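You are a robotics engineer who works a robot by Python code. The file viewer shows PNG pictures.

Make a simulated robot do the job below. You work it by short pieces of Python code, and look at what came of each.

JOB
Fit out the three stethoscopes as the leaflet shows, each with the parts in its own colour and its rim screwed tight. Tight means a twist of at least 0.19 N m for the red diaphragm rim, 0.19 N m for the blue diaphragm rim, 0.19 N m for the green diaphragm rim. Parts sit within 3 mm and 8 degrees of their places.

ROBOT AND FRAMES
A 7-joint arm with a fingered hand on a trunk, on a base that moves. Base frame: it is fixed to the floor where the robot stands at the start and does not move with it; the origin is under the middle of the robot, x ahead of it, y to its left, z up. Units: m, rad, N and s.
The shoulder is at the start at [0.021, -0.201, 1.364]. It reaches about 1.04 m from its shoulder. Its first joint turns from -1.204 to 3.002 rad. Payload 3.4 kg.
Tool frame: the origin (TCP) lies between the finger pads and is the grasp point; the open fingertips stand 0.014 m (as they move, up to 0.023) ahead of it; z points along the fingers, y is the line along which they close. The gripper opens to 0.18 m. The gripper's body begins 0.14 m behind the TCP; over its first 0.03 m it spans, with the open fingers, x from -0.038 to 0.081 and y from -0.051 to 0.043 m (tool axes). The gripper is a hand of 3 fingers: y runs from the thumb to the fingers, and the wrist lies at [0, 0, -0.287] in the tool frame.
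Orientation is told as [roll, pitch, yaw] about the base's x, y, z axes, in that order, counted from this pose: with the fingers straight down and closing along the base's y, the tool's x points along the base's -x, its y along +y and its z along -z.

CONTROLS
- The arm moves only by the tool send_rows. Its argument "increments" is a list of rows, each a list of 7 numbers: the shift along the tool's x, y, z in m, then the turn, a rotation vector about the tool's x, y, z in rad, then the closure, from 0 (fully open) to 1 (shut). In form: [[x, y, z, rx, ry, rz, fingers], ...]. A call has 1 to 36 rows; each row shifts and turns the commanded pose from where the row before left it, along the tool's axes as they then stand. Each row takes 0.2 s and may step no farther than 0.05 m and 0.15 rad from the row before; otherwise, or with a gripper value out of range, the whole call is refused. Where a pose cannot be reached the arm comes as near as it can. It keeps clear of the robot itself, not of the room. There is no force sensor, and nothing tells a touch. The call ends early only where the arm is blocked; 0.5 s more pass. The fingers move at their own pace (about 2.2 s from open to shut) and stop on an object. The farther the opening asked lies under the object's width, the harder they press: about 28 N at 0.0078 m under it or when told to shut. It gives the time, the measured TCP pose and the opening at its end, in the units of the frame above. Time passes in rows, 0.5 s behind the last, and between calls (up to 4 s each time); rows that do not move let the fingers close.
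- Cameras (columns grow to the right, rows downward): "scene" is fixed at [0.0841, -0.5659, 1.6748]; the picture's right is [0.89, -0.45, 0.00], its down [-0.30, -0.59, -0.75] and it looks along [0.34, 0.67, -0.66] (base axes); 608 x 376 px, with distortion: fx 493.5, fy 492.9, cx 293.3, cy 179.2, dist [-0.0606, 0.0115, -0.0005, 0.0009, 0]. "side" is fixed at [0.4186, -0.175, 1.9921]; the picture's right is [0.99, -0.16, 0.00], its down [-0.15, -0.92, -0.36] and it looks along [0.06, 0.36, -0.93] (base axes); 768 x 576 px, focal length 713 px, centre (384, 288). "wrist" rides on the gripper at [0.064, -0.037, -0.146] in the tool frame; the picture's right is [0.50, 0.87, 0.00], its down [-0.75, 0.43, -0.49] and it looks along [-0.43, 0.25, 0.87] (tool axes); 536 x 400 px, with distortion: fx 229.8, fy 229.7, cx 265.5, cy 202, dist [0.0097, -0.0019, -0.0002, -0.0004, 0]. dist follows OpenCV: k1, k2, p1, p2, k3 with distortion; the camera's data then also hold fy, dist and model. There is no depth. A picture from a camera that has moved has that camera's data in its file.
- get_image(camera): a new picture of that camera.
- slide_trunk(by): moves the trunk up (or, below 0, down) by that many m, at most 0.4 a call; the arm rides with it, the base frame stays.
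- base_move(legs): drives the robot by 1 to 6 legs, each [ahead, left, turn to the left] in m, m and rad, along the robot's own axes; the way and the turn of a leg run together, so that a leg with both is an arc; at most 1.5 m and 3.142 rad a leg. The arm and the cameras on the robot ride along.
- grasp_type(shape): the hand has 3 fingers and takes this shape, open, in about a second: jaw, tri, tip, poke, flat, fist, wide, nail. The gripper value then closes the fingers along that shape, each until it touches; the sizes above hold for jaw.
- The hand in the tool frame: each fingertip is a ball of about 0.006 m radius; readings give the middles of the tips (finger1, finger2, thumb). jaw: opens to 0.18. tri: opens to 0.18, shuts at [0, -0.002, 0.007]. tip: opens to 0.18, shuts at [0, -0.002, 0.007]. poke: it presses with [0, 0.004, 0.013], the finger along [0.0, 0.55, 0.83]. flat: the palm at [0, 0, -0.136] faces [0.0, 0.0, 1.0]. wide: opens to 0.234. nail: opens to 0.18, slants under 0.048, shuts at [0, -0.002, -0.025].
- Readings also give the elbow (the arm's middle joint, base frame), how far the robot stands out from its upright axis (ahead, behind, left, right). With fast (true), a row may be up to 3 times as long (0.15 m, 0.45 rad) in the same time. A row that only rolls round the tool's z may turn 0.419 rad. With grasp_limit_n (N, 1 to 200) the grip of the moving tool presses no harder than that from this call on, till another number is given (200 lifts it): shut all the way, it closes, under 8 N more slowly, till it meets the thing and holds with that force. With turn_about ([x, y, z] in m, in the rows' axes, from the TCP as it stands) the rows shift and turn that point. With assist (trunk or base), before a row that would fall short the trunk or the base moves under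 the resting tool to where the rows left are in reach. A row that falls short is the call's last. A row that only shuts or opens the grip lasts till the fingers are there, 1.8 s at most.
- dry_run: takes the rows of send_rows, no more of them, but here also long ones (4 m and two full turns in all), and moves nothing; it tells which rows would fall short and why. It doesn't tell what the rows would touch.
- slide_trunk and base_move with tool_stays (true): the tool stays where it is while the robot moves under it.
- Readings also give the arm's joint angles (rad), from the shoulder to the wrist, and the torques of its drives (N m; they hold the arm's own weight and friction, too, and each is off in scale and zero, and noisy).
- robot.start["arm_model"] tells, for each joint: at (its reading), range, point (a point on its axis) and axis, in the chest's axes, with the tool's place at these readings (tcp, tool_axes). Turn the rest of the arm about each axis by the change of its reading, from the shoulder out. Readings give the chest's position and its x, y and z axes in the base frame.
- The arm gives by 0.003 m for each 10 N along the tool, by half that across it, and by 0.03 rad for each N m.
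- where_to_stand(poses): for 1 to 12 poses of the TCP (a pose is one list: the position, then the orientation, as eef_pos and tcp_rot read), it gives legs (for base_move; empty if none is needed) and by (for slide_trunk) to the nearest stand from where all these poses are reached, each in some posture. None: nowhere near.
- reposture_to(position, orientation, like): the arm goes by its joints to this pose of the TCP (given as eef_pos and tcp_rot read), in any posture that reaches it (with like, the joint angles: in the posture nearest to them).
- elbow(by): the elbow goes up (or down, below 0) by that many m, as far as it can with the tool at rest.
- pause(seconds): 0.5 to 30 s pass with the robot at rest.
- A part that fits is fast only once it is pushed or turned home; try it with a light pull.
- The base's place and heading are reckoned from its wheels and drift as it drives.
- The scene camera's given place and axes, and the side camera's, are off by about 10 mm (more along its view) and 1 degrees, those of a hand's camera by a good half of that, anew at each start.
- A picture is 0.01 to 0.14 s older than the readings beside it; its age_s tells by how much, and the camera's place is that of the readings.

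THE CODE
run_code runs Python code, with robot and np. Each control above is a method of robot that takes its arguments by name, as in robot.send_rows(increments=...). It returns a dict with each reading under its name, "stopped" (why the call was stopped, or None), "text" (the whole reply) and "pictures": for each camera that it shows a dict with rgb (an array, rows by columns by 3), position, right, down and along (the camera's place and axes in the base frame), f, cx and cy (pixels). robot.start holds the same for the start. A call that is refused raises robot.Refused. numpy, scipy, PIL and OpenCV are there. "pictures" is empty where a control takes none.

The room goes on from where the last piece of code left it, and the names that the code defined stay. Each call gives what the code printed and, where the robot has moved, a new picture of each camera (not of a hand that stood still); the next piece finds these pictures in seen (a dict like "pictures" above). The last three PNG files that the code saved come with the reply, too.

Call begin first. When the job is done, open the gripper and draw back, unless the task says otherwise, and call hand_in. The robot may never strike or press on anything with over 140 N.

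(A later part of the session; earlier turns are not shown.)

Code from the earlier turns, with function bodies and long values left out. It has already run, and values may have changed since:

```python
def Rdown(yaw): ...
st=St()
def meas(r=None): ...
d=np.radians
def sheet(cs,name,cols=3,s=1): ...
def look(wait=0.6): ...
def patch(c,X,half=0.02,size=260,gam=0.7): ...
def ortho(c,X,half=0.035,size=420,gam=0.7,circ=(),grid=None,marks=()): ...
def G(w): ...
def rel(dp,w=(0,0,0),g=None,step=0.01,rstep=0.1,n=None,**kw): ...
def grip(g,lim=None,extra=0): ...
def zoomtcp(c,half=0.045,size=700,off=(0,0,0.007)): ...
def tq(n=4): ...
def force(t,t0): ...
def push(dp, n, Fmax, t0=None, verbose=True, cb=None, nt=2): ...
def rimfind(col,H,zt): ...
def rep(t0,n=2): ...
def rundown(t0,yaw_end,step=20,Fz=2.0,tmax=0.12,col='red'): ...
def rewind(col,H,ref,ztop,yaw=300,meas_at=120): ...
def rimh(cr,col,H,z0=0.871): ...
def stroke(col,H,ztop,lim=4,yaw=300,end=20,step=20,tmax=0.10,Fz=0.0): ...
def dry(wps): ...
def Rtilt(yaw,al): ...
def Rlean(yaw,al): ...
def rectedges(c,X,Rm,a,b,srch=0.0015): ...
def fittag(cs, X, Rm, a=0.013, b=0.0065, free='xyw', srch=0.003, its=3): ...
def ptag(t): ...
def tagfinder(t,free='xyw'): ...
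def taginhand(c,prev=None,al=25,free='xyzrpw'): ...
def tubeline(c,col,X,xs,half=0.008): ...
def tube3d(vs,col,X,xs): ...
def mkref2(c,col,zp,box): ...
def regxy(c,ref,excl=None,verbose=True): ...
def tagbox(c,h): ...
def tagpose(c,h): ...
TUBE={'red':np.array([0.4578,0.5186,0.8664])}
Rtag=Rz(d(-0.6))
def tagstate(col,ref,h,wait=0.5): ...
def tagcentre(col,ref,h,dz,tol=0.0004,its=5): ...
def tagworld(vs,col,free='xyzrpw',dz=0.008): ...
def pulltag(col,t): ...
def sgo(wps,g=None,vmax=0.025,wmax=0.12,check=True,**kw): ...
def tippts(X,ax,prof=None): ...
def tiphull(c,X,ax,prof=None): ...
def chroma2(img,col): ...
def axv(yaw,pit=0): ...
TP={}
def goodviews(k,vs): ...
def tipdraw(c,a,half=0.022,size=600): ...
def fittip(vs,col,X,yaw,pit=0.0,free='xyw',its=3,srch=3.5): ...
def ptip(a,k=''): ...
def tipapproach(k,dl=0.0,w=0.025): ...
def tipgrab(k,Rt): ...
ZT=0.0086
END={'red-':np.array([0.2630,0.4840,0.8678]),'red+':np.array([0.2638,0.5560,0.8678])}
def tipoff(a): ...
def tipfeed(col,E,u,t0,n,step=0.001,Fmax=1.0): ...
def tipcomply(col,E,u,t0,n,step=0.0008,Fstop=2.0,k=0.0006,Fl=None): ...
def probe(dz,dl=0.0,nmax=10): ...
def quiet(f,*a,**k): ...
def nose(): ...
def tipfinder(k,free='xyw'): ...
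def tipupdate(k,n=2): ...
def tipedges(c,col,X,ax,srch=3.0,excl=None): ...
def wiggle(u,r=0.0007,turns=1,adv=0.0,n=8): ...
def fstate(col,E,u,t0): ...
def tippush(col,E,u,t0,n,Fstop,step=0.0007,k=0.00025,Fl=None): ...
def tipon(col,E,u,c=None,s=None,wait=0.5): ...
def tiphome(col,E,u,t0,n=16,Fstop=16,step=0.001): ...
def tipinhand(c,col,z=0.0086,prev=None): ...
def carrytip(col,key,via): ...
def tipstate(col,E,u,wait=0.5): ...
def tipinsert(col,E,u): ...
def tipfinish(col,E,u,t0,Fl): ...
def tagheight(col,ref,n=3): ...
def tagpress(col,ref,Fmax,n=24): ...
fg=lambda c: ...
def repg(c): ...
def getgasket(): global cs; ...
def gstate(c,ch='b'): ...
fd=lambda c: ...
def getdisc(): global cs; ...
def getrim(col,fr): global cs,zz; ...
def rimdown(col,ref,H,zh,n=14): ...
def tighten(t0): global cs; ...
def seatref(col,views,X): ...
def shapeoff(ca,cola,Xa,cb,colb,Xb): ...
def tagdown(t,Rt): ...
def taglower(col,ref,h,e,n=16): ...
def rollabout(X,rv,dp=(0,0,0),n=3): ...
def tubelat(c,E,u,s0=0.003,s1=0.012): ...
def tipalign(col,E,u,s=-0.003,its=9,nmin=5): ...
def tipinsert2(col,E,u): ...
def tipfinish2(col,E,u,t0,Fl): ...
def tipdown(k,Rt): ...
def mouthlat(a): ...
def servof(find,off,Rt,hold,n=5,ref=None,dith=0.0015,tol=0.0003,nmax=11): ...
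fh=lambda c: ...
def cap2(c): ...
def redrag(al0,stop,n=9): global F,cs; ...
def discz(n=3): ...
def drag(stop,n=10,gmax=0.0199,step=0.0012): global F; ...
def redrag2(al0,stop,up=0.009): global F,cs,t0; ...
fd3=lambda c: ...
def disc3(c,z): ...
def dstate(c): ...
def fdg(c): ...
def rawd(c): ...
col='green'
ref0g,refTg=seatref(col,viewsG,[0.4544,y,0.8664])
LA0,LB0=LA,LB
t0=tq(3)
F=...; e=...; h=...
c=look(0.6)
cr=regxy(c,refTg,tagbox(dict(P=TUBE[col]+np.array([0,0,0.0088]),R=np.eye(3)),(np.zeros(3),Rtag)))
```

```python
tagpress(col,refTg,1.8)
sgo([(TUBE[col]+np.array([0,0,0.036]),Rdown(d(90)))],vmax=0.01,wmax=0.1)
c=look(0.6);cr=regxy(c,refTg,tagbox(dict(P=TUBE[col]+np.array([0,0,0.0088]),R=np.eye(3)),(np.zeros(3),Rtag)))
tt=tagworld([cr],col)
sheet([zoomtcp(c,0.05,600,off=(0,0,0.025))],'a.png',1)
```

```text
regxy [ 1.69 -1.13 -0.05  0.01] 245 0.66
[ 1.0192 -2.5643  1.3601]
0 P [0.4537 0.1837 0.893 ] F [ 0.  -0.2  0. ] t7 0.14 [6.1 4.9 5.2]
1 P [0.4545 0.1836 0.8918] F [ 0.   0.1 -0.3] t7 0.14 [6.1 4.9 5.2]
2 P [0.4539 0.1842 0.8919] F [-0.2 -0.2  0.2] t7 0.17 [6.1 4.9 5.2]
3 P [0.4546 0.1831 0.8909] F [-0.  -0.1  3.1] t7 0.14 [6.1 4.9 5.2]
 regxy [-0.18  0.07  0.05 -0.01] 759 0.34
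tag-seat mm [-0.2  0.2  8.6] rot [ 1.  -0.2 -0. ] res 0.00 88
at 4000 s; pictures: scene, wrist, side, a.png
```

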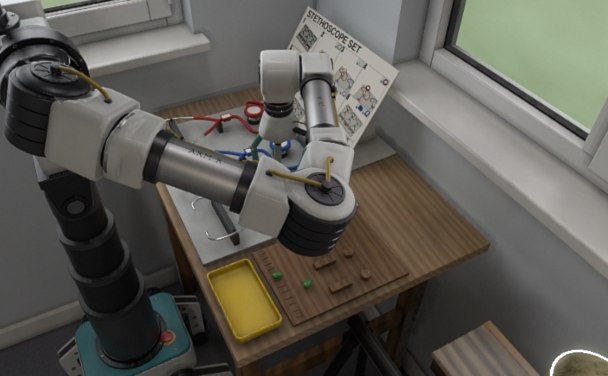

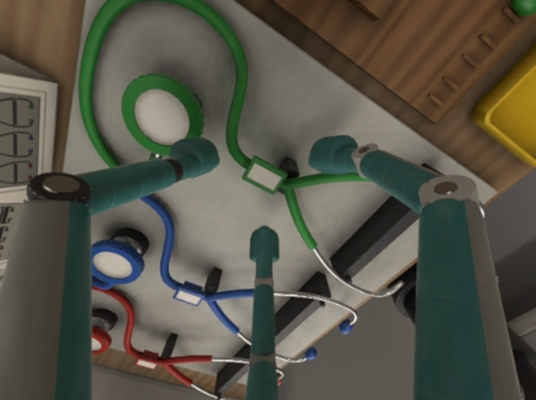

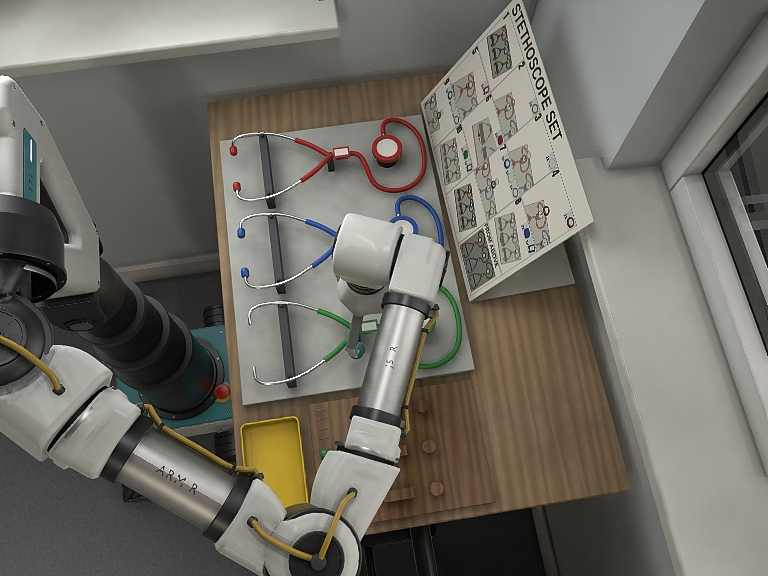

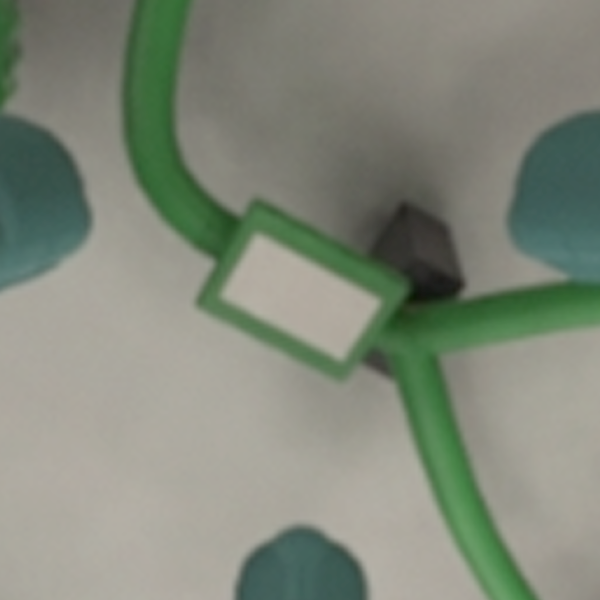

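```python
grip(G(0.003),lim=5,extra=1);Rt=Rdown(d(90))
P1=TUBE[col]+np.array([0,0.0002,0.0088+0.0148+0.002])
sgo([(P1+np.array([0,0,0.008]),Rt),(P1,Rt)],vmax=0.006,wmax=0.14)
c,e=servof(None,P1,Rt,(0,0,0),n=3,nmax=4,tol=0.0005)
hit,t0,F=push([0,0,-0.0007],24,13,cb=lambda:(np.linalg.norm(np.array(st.r['fingertips'])[:,:2],axis=1)*1000).round(1))
rel([0,0,0.02],step=0.002);grip(G(0.07),extra=1)
cr=tagheight(col,refTg)
tt=tagworld([cr],col)
```

```text
servof err mm [0.38 2.12 0.66] rot [ 0.004   0.0014 -0.003 ] 1
servof err mm [-0.48 -1.07 -1.97] rot [ 0.0046  0.0024 -0.003 ] 2
servof err mm [ 0.17 -0.35 -0.22] rot [ 0.004   0.0007 -0.0024] 3
0 P [0.4533 0.1839 0.8922] F [0.4 0.3 1. ] t7 0.13 [5.  5.  6.2]
1 P [0.4536 0.1842 0.892 ] F [-0.6 -0.3  2.9] t7 0.14 [5.  5.  6.2]
2 P [0.4536 0.1842 0.892 ] F [-0.6 -0.3  2.7] t7 0.15 [5.  5.2 6.2]
3 P [0.4534 0.1844 0.8918] F [-0.2 -1.6  5. ] t7 0.15 [5.  4.2 6.2]
4 P [0.4534 0.1842 0.8919] F [-0.5 -0.   5.6] t7 0.15 [5.  4.2 6.2]
5 P [0.4534 0.1842 0.8918] F [-0.7  0.4  7.6] t7 0.13 [5.  4.2 6.2]
6 P [0.4535 0.1843 0.8917] F [-1.8 -1.4  9.9] t7 0.13 [5.  4.2 6.2]
7 P [0.4543 0.1841 0.8911] F [-2.3 -2.  12.2] t7 0.14 [5.5 3.8 6.2]
8 P [0.4543 0.1841 0.8911] F [-2.3 -2.  12.4] t7 0.15 [5.5 3.8 6.2]
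9 P [0.4541 0.184  0.891 ] F [-1.9 -0.9 14.3] t7 0.16 [5.5 3.8 6.2]
tag top over tube axis (x,y,z mm) [[-0.25, 0.0, 8.62], [-0.42, 0.0, 8.67], [-0.41, 0.0, 8.53]]
tag-seat mm [-0.4 -0.6 10.2] rot [0.7 0.7 0.5] res 0.00 88
at 4032 s; pictures: scene, wrist, side
```

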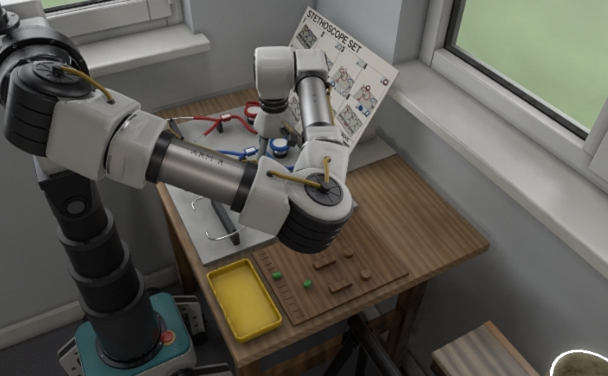

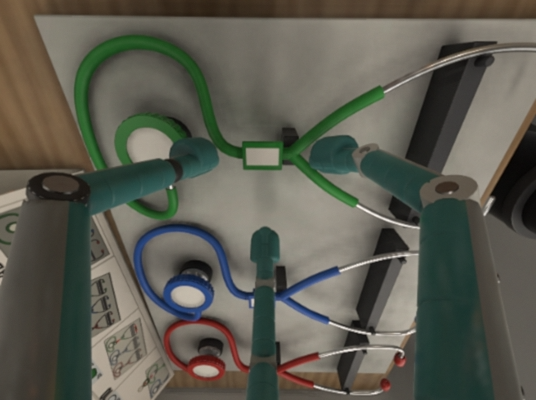

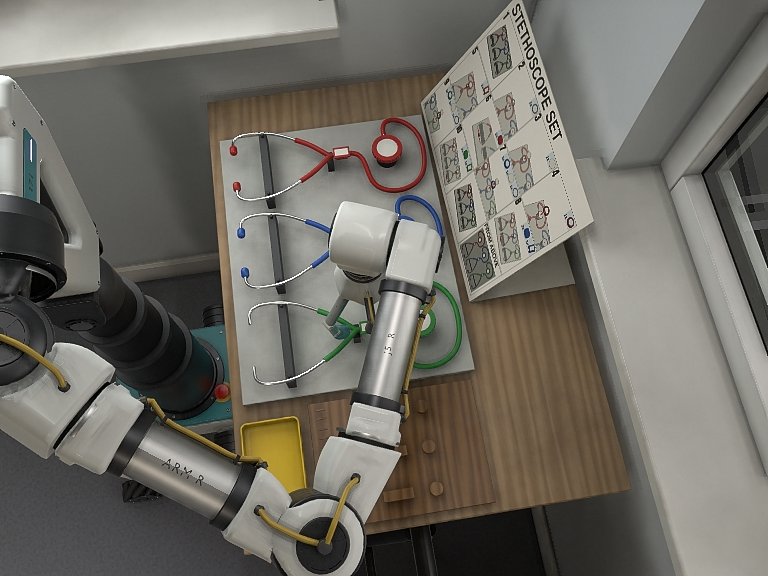

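```python
cs=[]
F=pulltag(col,dict(X=TUBE[col]+np.array([-0.0003,0,0.0088]),R=Rtag))
grip(G(0.036),extra=2)
rel([0,0,0.022],step=0.003)
grip(G(0.07),extra=1)
sgo([(TUBE[col]+np.array([0,0,0.036]),Rdown(d(90)))],vmax=0.01,wmax=0.1)
cr=tagheight(col,refTg,2)
tt=tagworld([cr],col)
```

```text
tag [0.454  0.1836 0.8752] ang -0.6 n [-0. -0.  1.] a,b 12.20 6.66 res 0.00 88
servo err mm [ 0.8   0.71 -6.11] rot [ 0.0062  0.0019 -0.0017]
  tag [0.4545 0.1827 0.8752] ang -0.6 n [-0. -0.  1.] a,b 12.19 6.66 res 0.00 88
servo err mm [0.   0.61 0.05] rot [ 0.0068  0.002  -0.0014]
  tag [0.4545 0.1839 0.8752] ang -0.5 n [-0. -0.  1.] a,b 12.20 6.67 res 0.09 88
servo err mm [ 0.55  0.17 -0.77] rot [ 0.0059  0.0016 -0.0013]
0 P [0.4596 0.1824 0.8891] F [ 0.  -0.   0.2] t7 0.14 
1 P [0.4595 0.1828 0.8879] F [ 0.1  0.2 -0.1] t7 0.14 
2 P [0.46   0.1836 0.8846] F [ 0.2 -0.1 -0.2] t7 0.13 
t 4053 in hand: off(tag axes) mm [ 0.3 -0.5  1.5] rot deg [ 0.8 -0.1 -0.2] res 0.00 88 R [19.  17.4 14.7]
t 4056 in hand: off(tag axes) mm [ 0.3 -0.5  1.5] rot deg [ 0.5 -0.1 -0.1] res 0.00 88 R [19.  17.4 14.7]
F [ 0.1 -0.  -0.1] tag z 0.8753
t 4058 in hand: off(tag axes) mm [ 0.2 -0.6  0.8] rot deg [ 0.7 -0.2 -0.1] res 0.00 88 R [19.  17.4 14.7]
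F [ 0.2 -0.4 -1. ] tag z 0.8756
t 4060 in hand: off(tag axes) mm [ 0.1 -0.8  0.6] rot deg [ 0.4 -0.  -0.1] res 0.00 88 R [19.  17.4 14.7]
F [ 0.4 -0.3 -2. ] tag z 0.8753
tag top over tube axis (x,y,z mm) [[-0.25, 0.0, 8.96], [-0.39, 0.0, 8.4]]
tag-seat mm [-0.4 -0.1  8.8] rot [0.4 0.4 0.2] res 0.00 88
at 4070 s; pictures: scene, wrist, side
```

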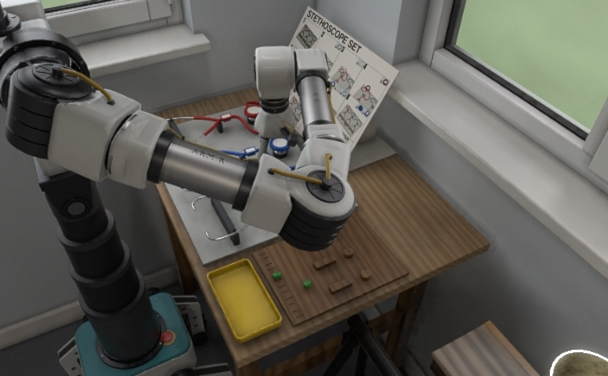

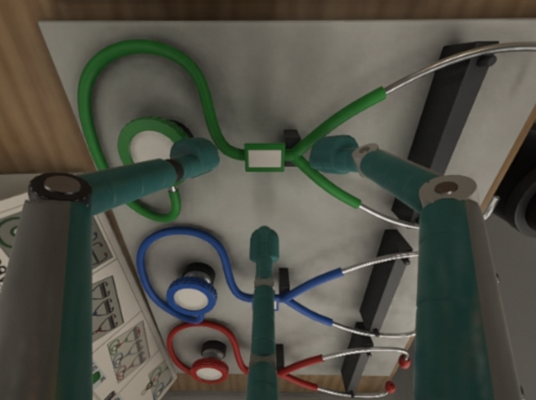

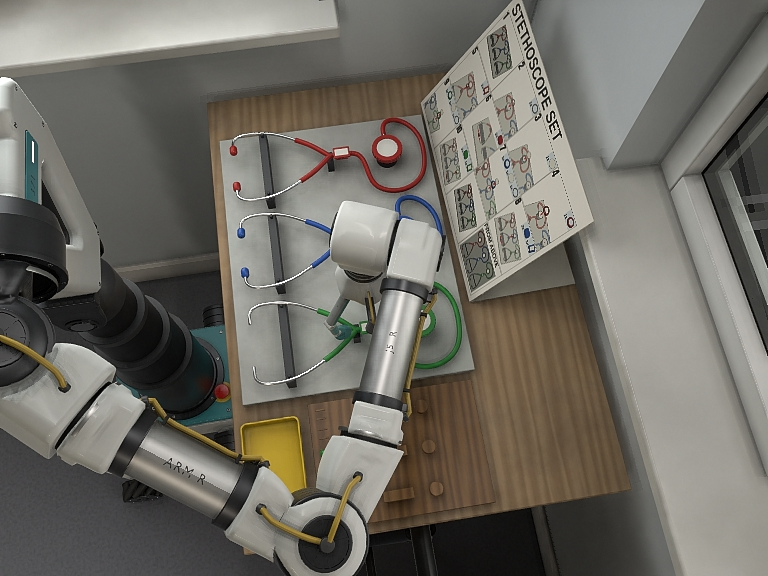

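```python
LA,LB=LA0,LB0
print(ZT,st.r['chest'] if 'chest' in st.r else list(st.r.keys()))
END['green-']=np.array([0.2598,0.1487,0.8681]);END['green+']=np.array([0.2606,0.2207,0.8681])
p,R=meas()
base=[(np.array([0.40,0.185,0.91]),Rdown(d(90)))]
for ys in ([60],[120,180,238],[120,180,240,300]):
    print(ys,dry(base+[(np.array([0.262,0.185,0.903]),Rdown(d(y))) for y in ys]+[(np.array([0.26,0.16 if ys[-1]<100 else 0.21,0.876]),Rdown(d(ys[-1])))]))
print(st.r['elbow'] if 'elbow' in st.r else '')
```

```text
0.0086 ['stopped', 'text', 't', 'eef_pos', 'tcp_rot', 'gripper_width', 'shape', 'fingertips', 'joint angles', 'joint torques', 'elbow', 'trunk travel left (down, up)', 'robot x, y, heading', 'stands out', 'chest position', 'chest axes', 'pictures']
[60] every row is in reach
fingertips at the last pose, as now bent (base frame): [[0.225, 0.137, 0.87], [0.261, 0.198, 0.87], [0.296, 0.137, 0.87]]
[120, 180, 238] every row is in reach
fingertips at the last pose, as now bent (base frame): [[0.297, 0.227, 0.869], [0.259, 0.167, 0.87], [0.226, 0.229, 0.87]]
[120, 180, 240, 300] every row is in reach
fingertips at the last pose, as now bent (base frame): [[0.26, 0.249, 0.87], [0.295, 0.188, 0.87], [0.225, 0.187, 0.87]]
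[0.3461, -0.1372, 1.1656]
at 4070 s; pictures: scene, wrist, side
```

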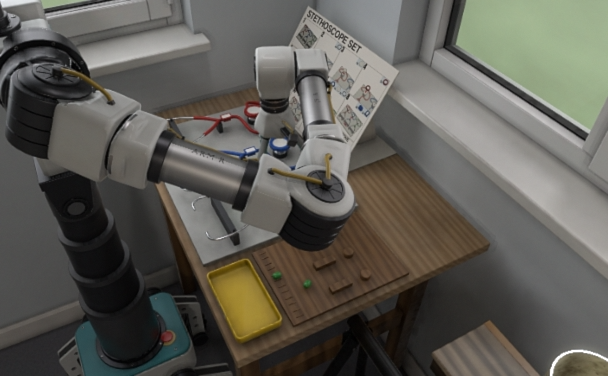

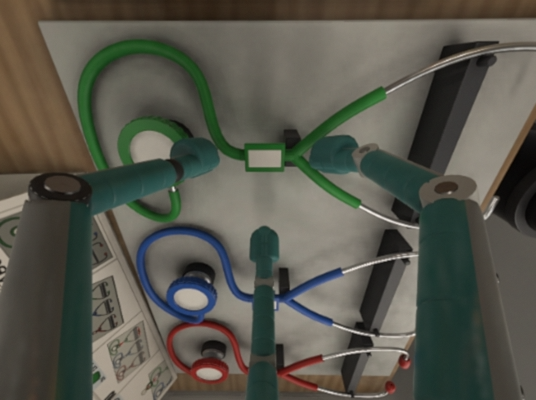

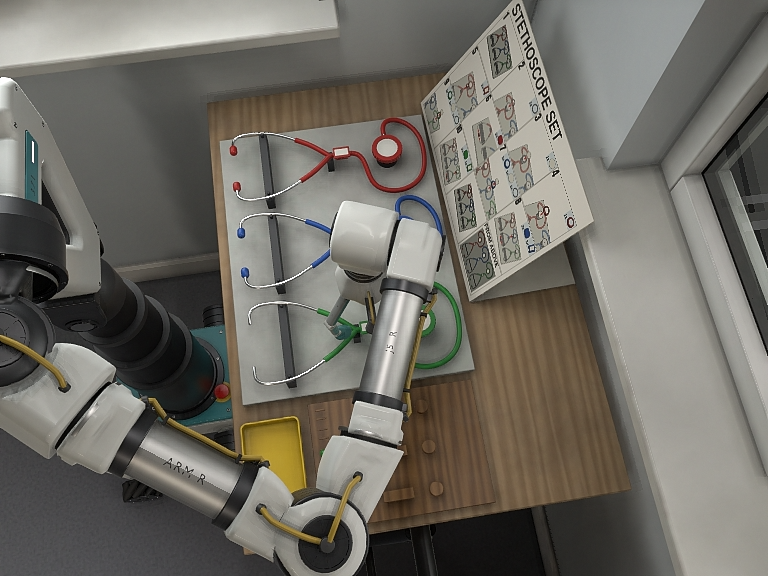

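```python
grip(G(0.09),extra=1)
sgo([(np.array([0.42,0.19,0.915]),Rdown(d(60))),(np.array([0.262,0.185,0.905]),Rdown(d(60)))],vmax=0.025,wmax=0.14)
vE=[]
for y in (60,150,240,300):
    sgo([(np.array([0.262,0.185,0.903]),Rdown(d(y)))],wmax=0.14);vE.append(look(0.6))
sheet([ortho(v,END[k],0.02,440,grid=0.005) for k in ('green+','green-') for v in vE],'a.png',4)
```

```text
at 4088 s; pictures: scene, wrist, side, a.png
```

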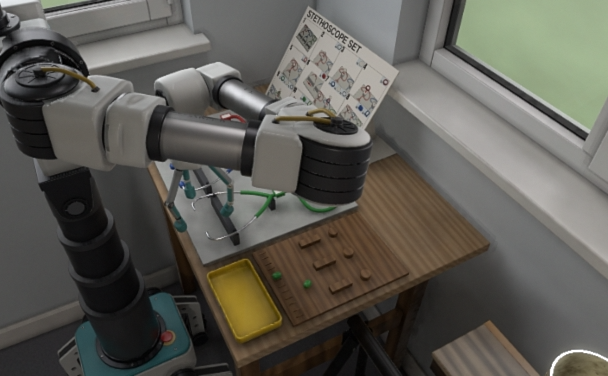

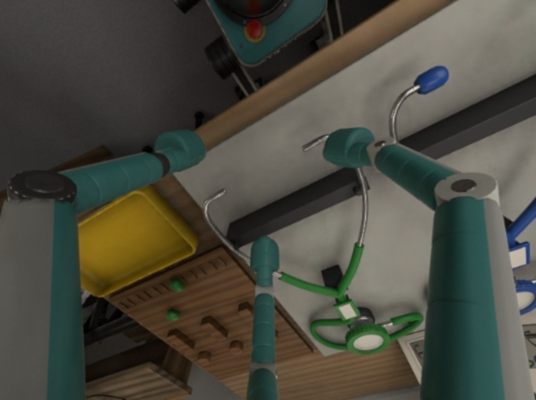

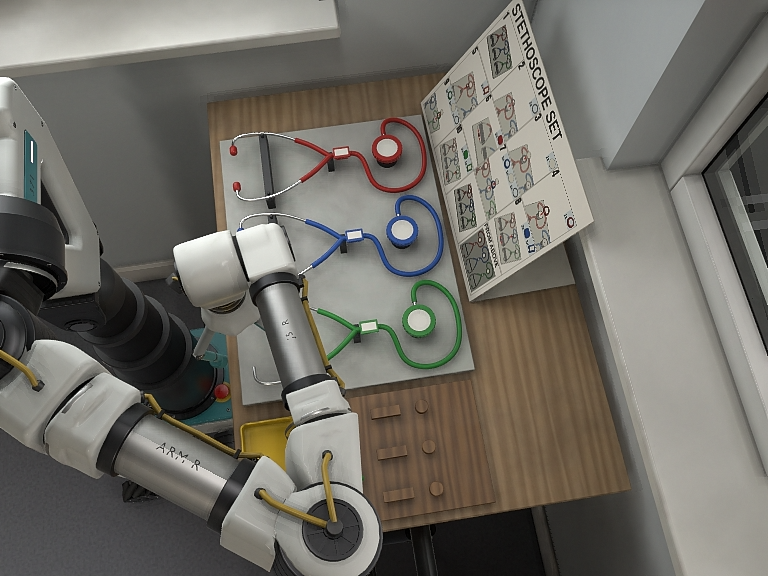

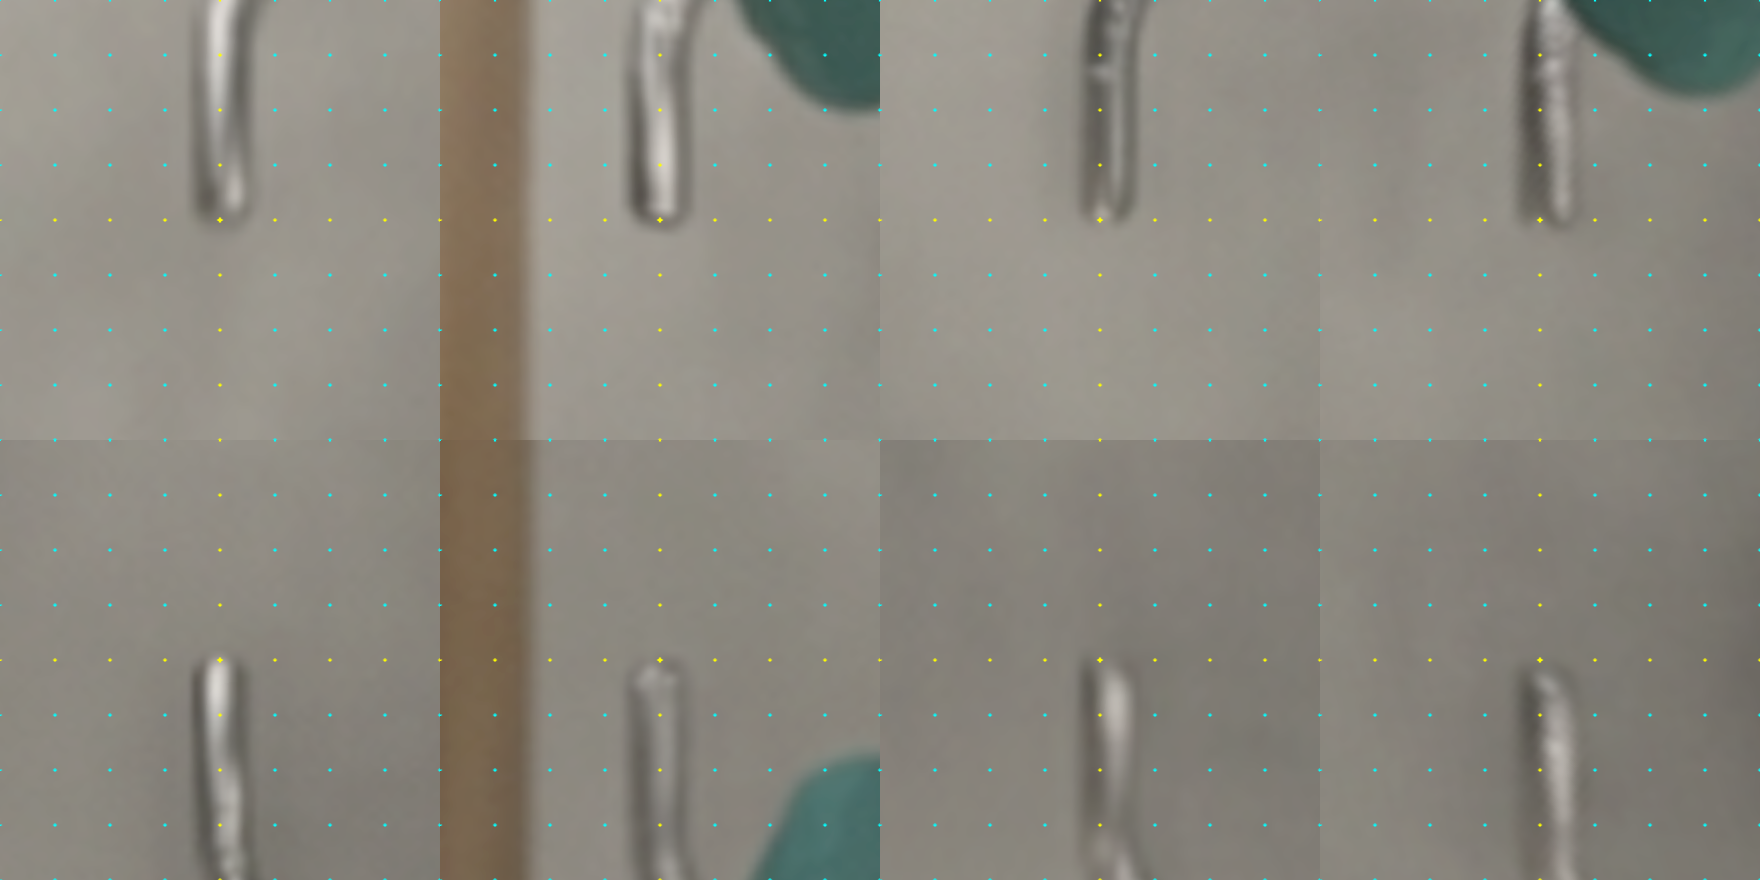

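```python
END['green+']=np.array([0.2610,0.2203,0.8683]);END['green-']=np.array([0.2601,0.1484,0.8683])
sgo([(np.array([0.262,0.185,0.915]),Rdown(d(240)))],wmax=0.14)
grip(G(0.04),extra=1)
sgo([(np.array([0.36,0.06,0.92]),Rdown(d(200))),(np.array([0.3995,-0.0516,0.90]),Rdown(d(182)))],vmax=0.025,wmax=0.12)
k='g2'
Rt=tipapproach(k,0,w=0.024)
Rt=tipupdate(k)
c=look(0.5)
a=fittip([c],'green',np.r_[TP[k]['X'][:2],TP[k]['z']],TP[k]['yaw'],srch=4)
sheet([ortho(c,TP[k]['X'],0.025,600,grid=0.005),tipdraw(c,a,size=600)],'a.png',2)
```

```text
g2 [ 0.4001 -0.0521  0.8346] yaw 34.1 pit 0.0 res 0.35 n 64 bias -0.09
servo err mm [ -1.22  -2.11 -15.01] rot [-0.0001  0.001   0.001 ]
  g2 [ 0.3991 -0.0516  0.8346] yaw 29.8 pit -0.0 res 0.30 n 64 bias -0.30
servo err mm [-0.07  0.5  -1.53] rot [0.     0.0019 0.0024]
  g2 [ 0.3991 -0.051   0.8346] yaw 29.8 pit -0.0 res 0.46 n 64 bias -0.26
servo err mm [-0.57  0.22 -0.33] rot [0.0002 0.002  0.0019]
g2 [ 0.3991 -0.051   0.8346] yaw 28.9 pit -0.0 res 0.48 n 64 bias -0.22
at 4105 s; pictures: scene, wrist, side, a.png
```

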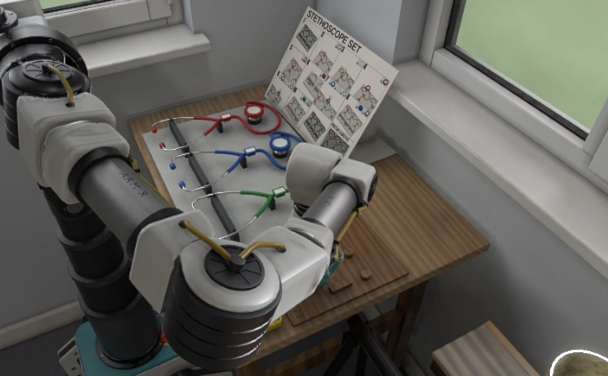

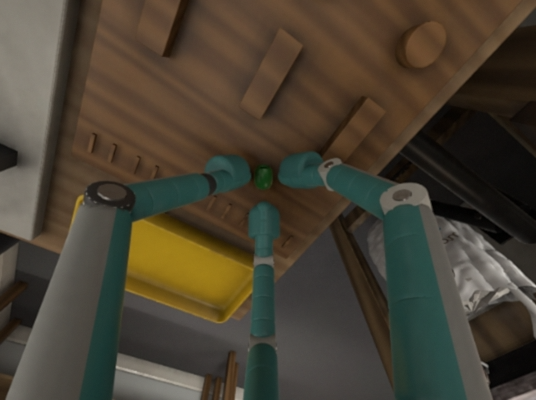

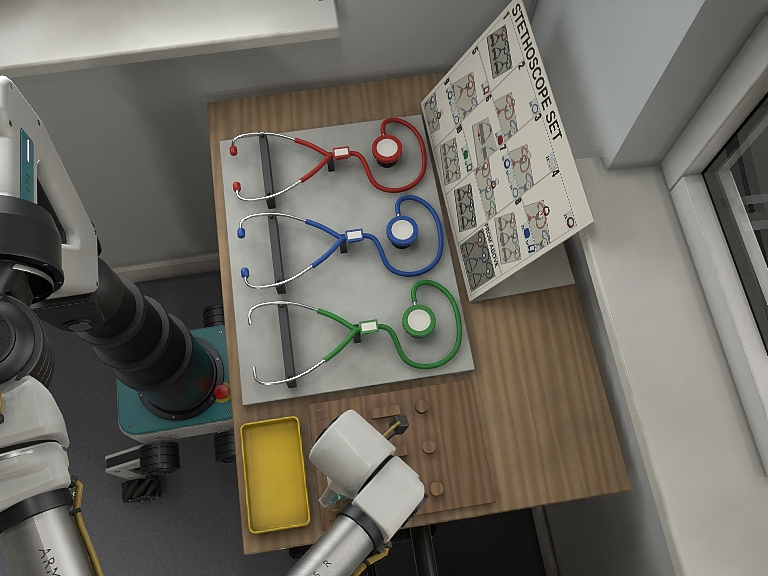

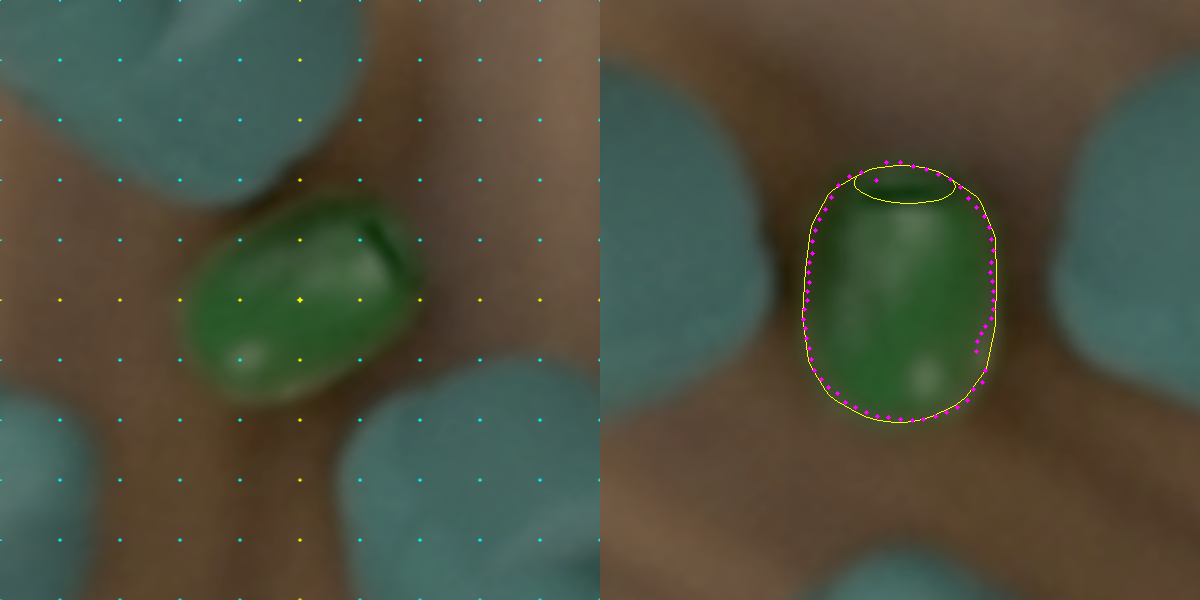

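```python
TP[k]['yaw']=d(32);Rt=Rdown(d(182))
a=tipgrab(k,Rt)
```

```text
g2 [ 0.3991 -0.0509  0.8346] yaw 28.8 pit -0.0 res 0.39 n 64 bias -0.26
servo err mm [ -1.23   0.12 -12.88] rot [0.0002 0.002  0.0054]
  g2 [ 0.4002 -0.0518  0.8346] yaw 31.3 pit -0.0 res 0.34 n 64 bias 0.06
servo err mm [-0.18  0.3   1.51] rot [0.0014 0.0023 0.0054]
  g2 [ 0.3997 -0.0522  0.8346] yaw 32.8 pit -0.0 res 0.32 n 63 bias 0.10
servo err mm [-1.14  0.39 -0.81] rot [0.0004 0.0027 0.0055]
  g2 [ 0.3989 -0.0524  0.8346] yaw 33.1 pit 0.0 res 0.34 n 63 bias 0.09
servo err mm [ 0.5  -0.75 -0.46] rot [0.0008 0.0014 0.0055]
  g2 [ 0.3997 -0.0517  0.8346] yaw 32.2 pit -0.0 res 0.46 n 63 bias 0.09
servo err mm [ 0.61 -0.09 -0.22] rot [-0.0004  0.002   0.0062]
0 P [ 0.3965 -0.053   0.8453] F [ 0.1 -0.1  0.6] t7 0.17 
1 P [ 0.3957 -0.0536  0.8449] F [ 0.   0.1 -0.1] t7 0.14 
2 P [ 0.3969 -0.0539  0.8432] F [0.1 0.1 0.3] t7 0.13 
3 P [ 0.3981 -0.0538  0.8428] F [ 0.  -0.   0.1] t7 0.14 
4 P [ 0.3974 -0.0529  0.844 ] F [-0.  -0.  -0.1] t7 0.14 
5 P [ 0.3971 -0.0535  0.8438] F [-0.2  0.5  2.9] t7 0.16 
[ 0.1212 -0.3247  1.4513]
  g2 [ 0.3995 -0.052   0.8346] yaw 33.2 pit 0.0 res 0.28 n 63 bias 0.24
in tool [ 2.2 -0.3  8.3]
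TCP z 0.8429433355974028
t 4124 in hand (mouth +x) mm [ 2.3 -0.8 -8.6] yaw -1.7 L 19.4 area 233 R [18.8 18.6 18.7]
t 4125 in hand (mouth +x) mm [ 1.6 -1.6 -8.6] yaw -0.4 L 20.4 area 242 R [13.8 11.8 12.1]
t 4127 in hand (mouth +x) mm [ 1.7 -1.6 -8.6] yaw -0.4 L 20.2 area 243 R [13.8 11.8 12.1]
t 4129 in hand (mouth +x) mm [ 1.7 -1.6 -8.6] yaw -0.7 L 20.6 area 245 R [13.8 11.8 12.1]
at 4129 s; pictures: scene, wrist, side, a.png
```

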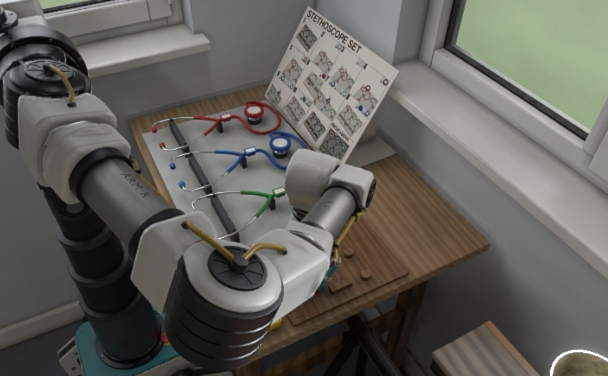

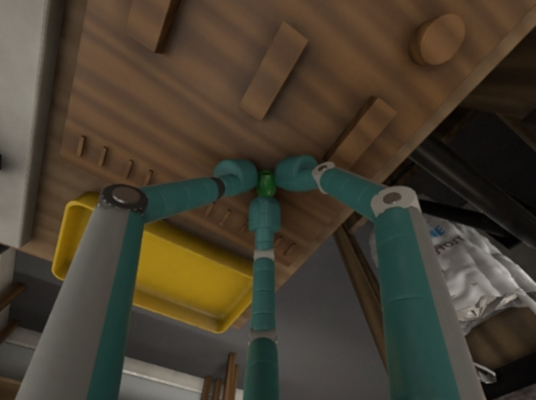

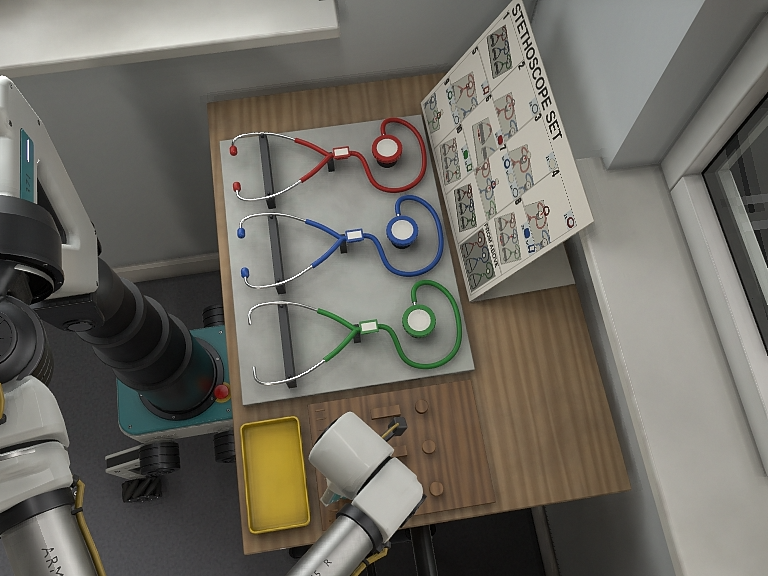

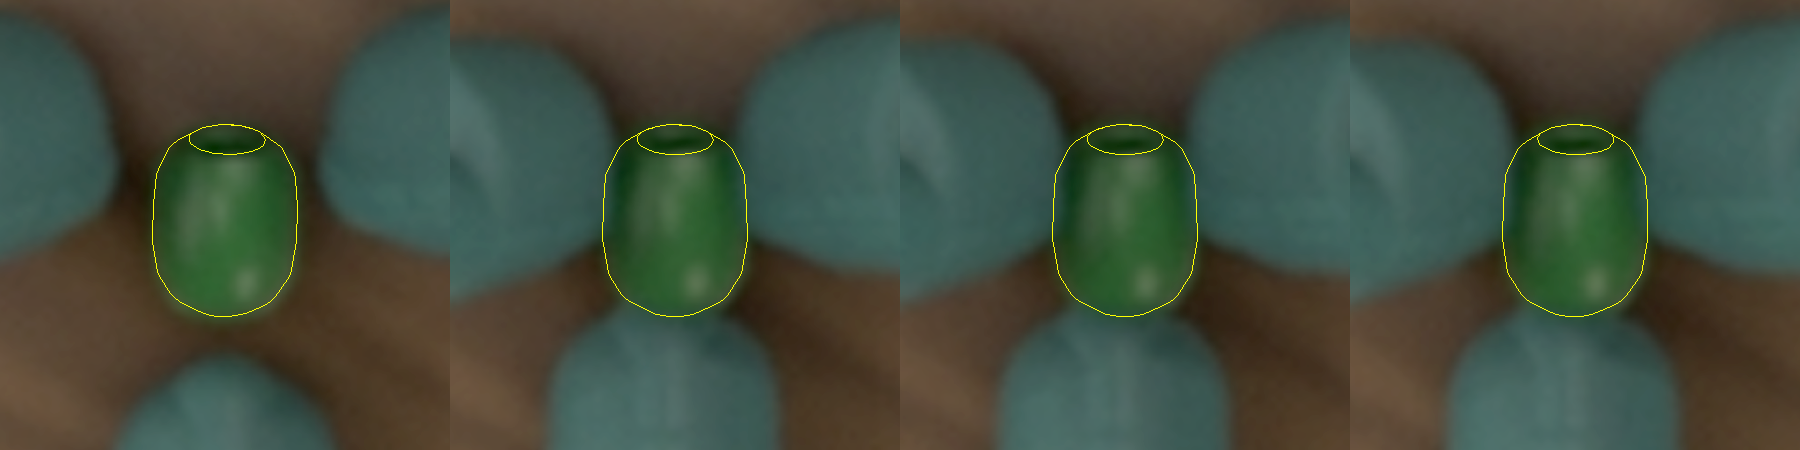

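```python
grip(1.0,lim=3,extra=1)
a=tipinhand(look(),col);a=tipinhand(look(1.5),col)
sheet([patch(a['ct'],np.array([0.0,0,-ZT]),0.024,700)],'a.png',1)
```

```text
t 4130 in hand (mouth +x) mm [ 1.5 -1.5 -8.6] yaw -0.2 L 20.6 area 240 R [12.8 11.8 12.1]
t 4132 in hand (mouth +x) mm [ 1.7 -1.3 -8.6] yaw -1.9 L 20.2 area 235 R [13.4 11.8 12.1]
at 4132 s; pictures: scene, wrist, side, a.png
```

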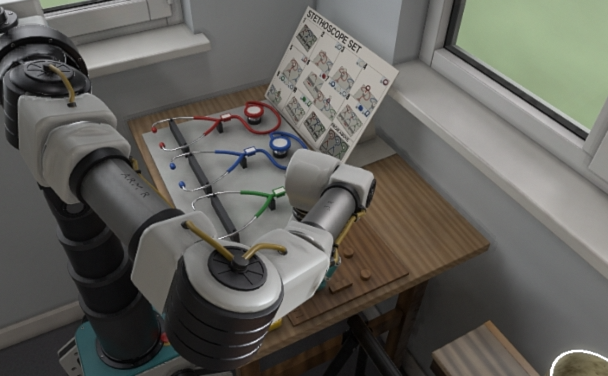

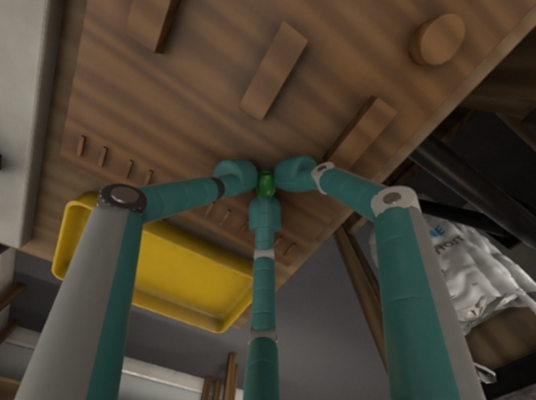

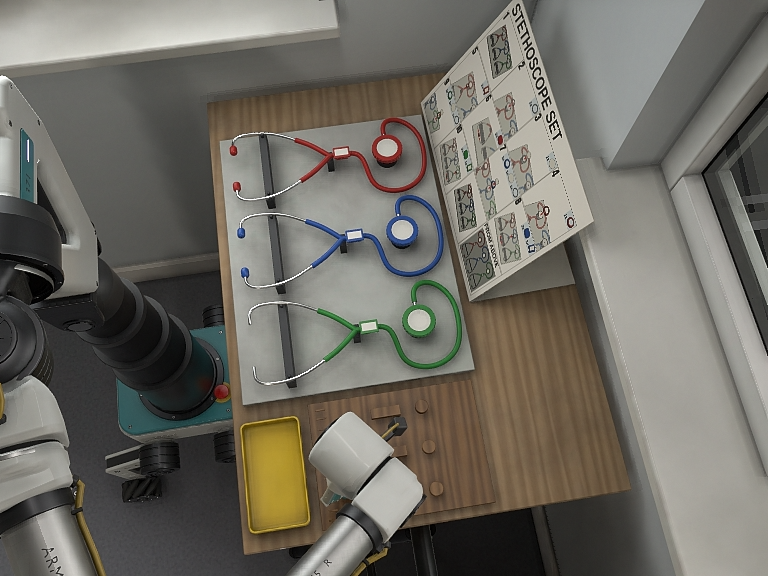

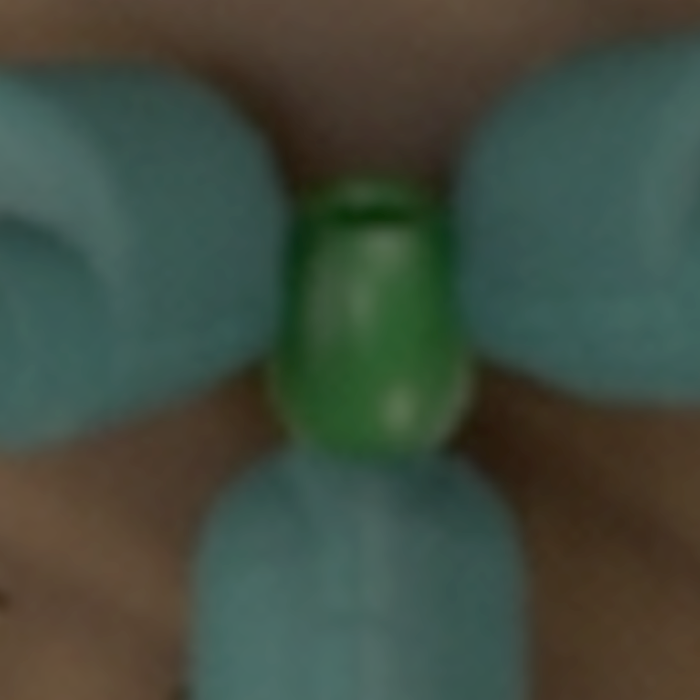

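```python
E,u=carrytip('green','green+',[([0.38,0.02,0.915],195),([0.32,0.12,0.915],220),([0.265,0.195,0.915],238)])
```

```text
t 4134 in hand (mouth +x) mm [ 1.5 -1.3 -8.6] yaw -0.3 L 19.8 area 222 R [13.4 11.8 12.1]
t 4136 in hand (mouth +x) mm [ 1.9 -1.3 -8.6] yaw 0.2 L 19.8 area 227 R [13.4 11.  12.1]
t 4139 in hand (mouth +x) mm [ 2.3 -0.8 -8.6] yaw 1.0 L 20.2 area 225 R [13.4 11.3 12.1]
t 4142 in hand (mouth +x) mm [ 2.  -0.9 -8.6] yaw -0.7 L 19.6 area 225 R [13.4 11.3 12.1]
t 4145 in hand (mouth +x) mm [ 2.  -1.  -8.6] yaw -0.4 L 19.6 area 228 R [13.4 10.6 12.1]
   mouth past end -7.7 lat -1.0 (tube 0.3) dz 1.0 mm
   est [-7.7 -1.   1. ]
t 4146 in hand (mouth +x) mm [ 2.1 -1.1 -8.6] yaw -0.3 L 19.8 area 228 R [13.4 10.6 12.1]
   mouth past end -5.9 lat 0.2 (tube -0.4) dz -0.0 mm
   est [-6.   0.1 -0. ]
t 4147 in hand (mouth +x) mm [ 2.1 -1.1 -8.6] yaw -0.3 L 19.8 area 227 R [13.4 10.6 12.1]
   mouth past end -4.4 lat 0.1 (tube -0.1) dz -1.9 mm
   est [-4.5  0.  -0.6]
t 4148 in hand (mouth +x) mm [ 2.1 -0.9 -8.6] yaw -1.0 L 19.8 area 227 R [13.4 10.6 12.1]
   mouth past end -4.8 lat -0.1 (tube 0.1) dz -0.4 mm
   est [-5.7  0.  -0.1]
t 4150 in hand (mouth +x) mm [ 2.1 -1.1 -8.6] yaw -0.5 L 19.8 area 227 R [13.4 10.6 12.1]
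   mouth past end -4.4 lat -0.3 (tube -0.6) dz 0.6 mm
   est [-4.5 -0.1  0.1]
at 4150 s; pictures: scene, wrist, side, a.png
```

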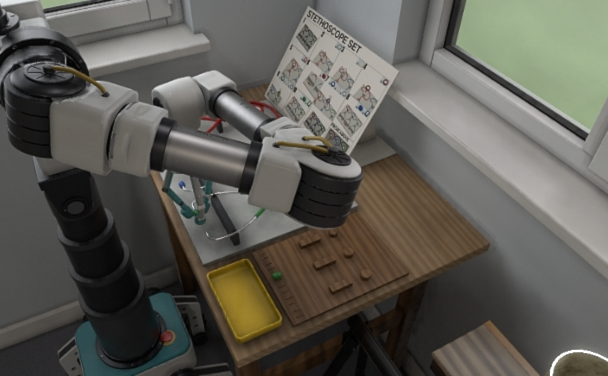

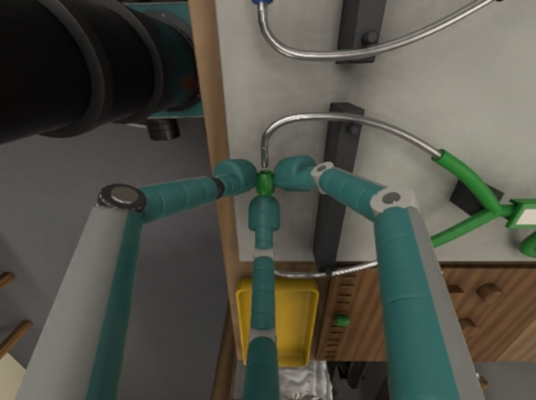

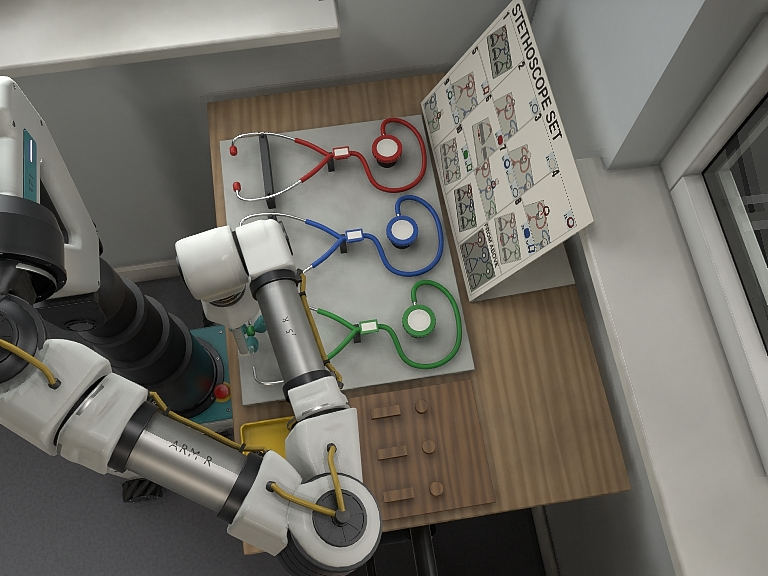

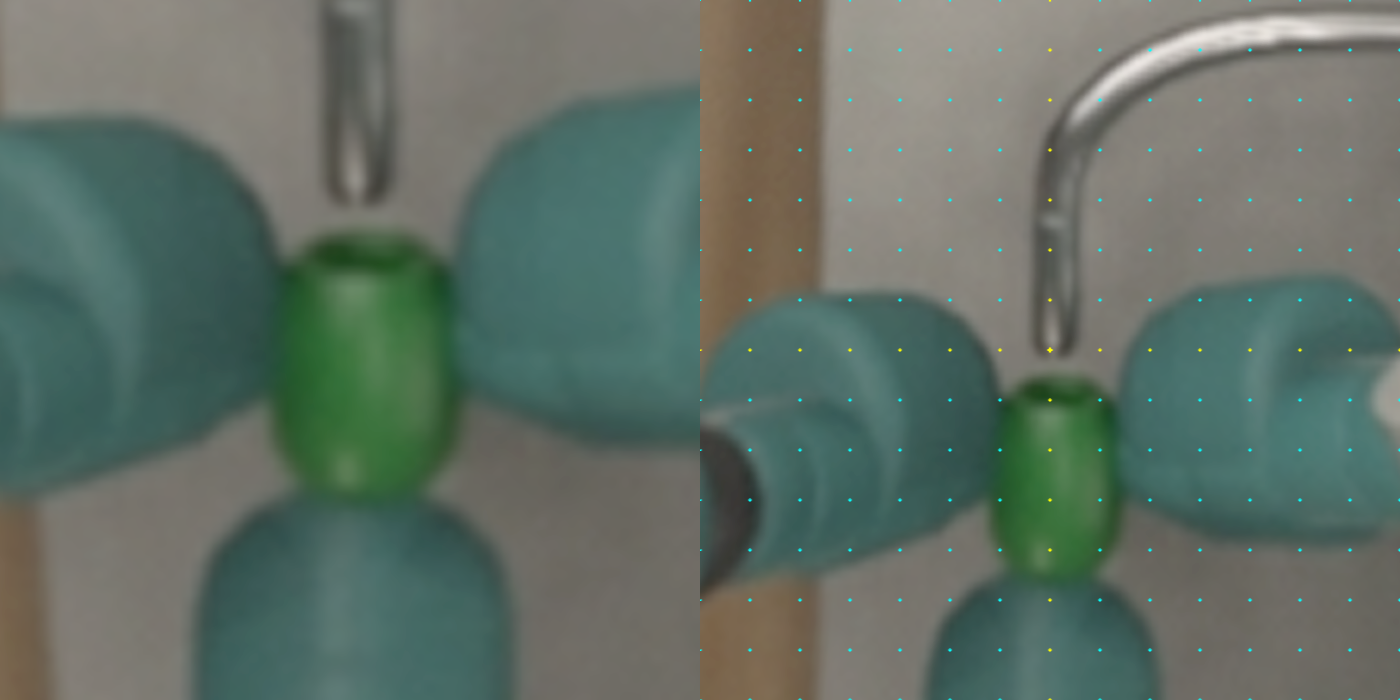

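```python
l=np.array([-u[1],u[0],0])
rel(l*0.0004+u*0.001);tipstate(col,E,u)
e,Fl,t0=tipinsert2(col,E,u)
```

```text
t 4150 in hand (mouth +x) mm [ 2.1 -1.  -8.6] yaw -0.3 L 19.8 area 226 R [13.4 10.6 12.1]
   mouth past end -3.9 lat 0.1 (tube -0.1) dz 0.1 mm
F along,left,up [-0.  -0.1 -0.3]
t 4155 in hand (mouth +x) mm [ 2.  -1.  -8.6] yaw -0.4 L 19.6 area 227 R [13.4 10.6 12.1]
   mouth past end -2.4 lat 0.5 (tube -0.7) dz 0.1 mm
F along,left,up [-0.1  0.  -0.8]
t 4156 in hand (mouth +x) mm [ 1.9 -1.3 -8.6] yaw 0.2 L 19.8 area 228 R [13.4  9.4 12.1]
   mouth past end -1.8 lat -0.0 (tube -0.3) dz -0.3 mm
F along,left,up [-0.1 -0.  -0.2]
t 4157 in hand (mouth +x) mm [ 1.9 -1.3 -8.6] yaw 0.4 L 19.8 area 229 R [13.4  9.4 12.1]
   mouth past end -1.8 lat 0.0 (tube -0.3) dz -0.3 mm
F along,left,up [-0.5 -1.  -0.8]
t 4159 in hand (mouth +x) mm [ 1.6 -1.2 -8.6] yaw -1.0 L 19.2 area 222 R [13.4  9.4 10.9]
   mouth past end -1.4 lat 0.1 (tube -0.5) dz -0.6 mm
F along,left,up [-0.3  0.3 -0.1]
t 4160 in hand (mouth +x) mm [ 1.6 -1.2 -8.6] yaw 0.1 L 19.2 area 220 R [14.6 11.1 10.9]
   mouth past end -0.6 lat -0.1 (tube -0.4) dz -0.6 mm
F along,left,up [-1.6  0.3 -0.1]
t 4162 in hand (mouth +x) mm [ 1.2 -1.1 -8.6] yaw -0.9 L 18.8 area 216 R [13.5 10.1 10.9]
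   mouth past end 0.6 lat -0.2 (tube -0.4) dz -0.5 mm
F along,left,up [-2.1 -0.3 -0.6]
t 4164 in hand (mouth +x) mm [ 1.1 -0.9 -8.6] yaw -1.4 L 19.0 area 212 R [13.5 10.7 10.9]
   mouth past end -0.5 lat 0.0 (tube -0.1) dz -0.3 mm
F along,left,up [-3.1  0.1 -0.4]
t 4166 in hand (mouth +x) mm [ 1.2 -0.9 -8.6] yaw -1.3 L 18.8 area 209 R [12.4  8.9 10.9]
   mouth past end 0.9 lat 0.1 (tube 0.0) dz -0.9 mm
F along,left,up [-3.8  0.  -0.2]
t 4168 in hand (mouth +x) mm [ 1.1 -0.9 -8.6] yaw -0.7 L 18.6 area 209 R [13.   8.9 10.9]
   mouth past end 2.0 lat -0.0 (tube -0.2) dz -0.6 mm
F along,left,up [-3.7  0.3 -0.6]
t 4169 in hand (mouth +x) mm [ 1.  -0.9 -8.6] yaw -1.6 L 18.8 area 207 R [13.   9.8 10.9]
   mouth past end 1.8 lat -0.1 (tube -0.8) dz -0.5 mm
F along,left,up [-4.7  0.3 -0.2]
t 4170 in hand (mouth +x) mm [ 0.5 -1.  -8.6] yaw -1.7 L 18.6 area 205 R [13.  10.4 10.9]
   mouth past end 2.3 lat -0.1 (tube 0.3) dz -1.6 mm
at 4170 s; pictures: scene, wrist, side, a.png
```

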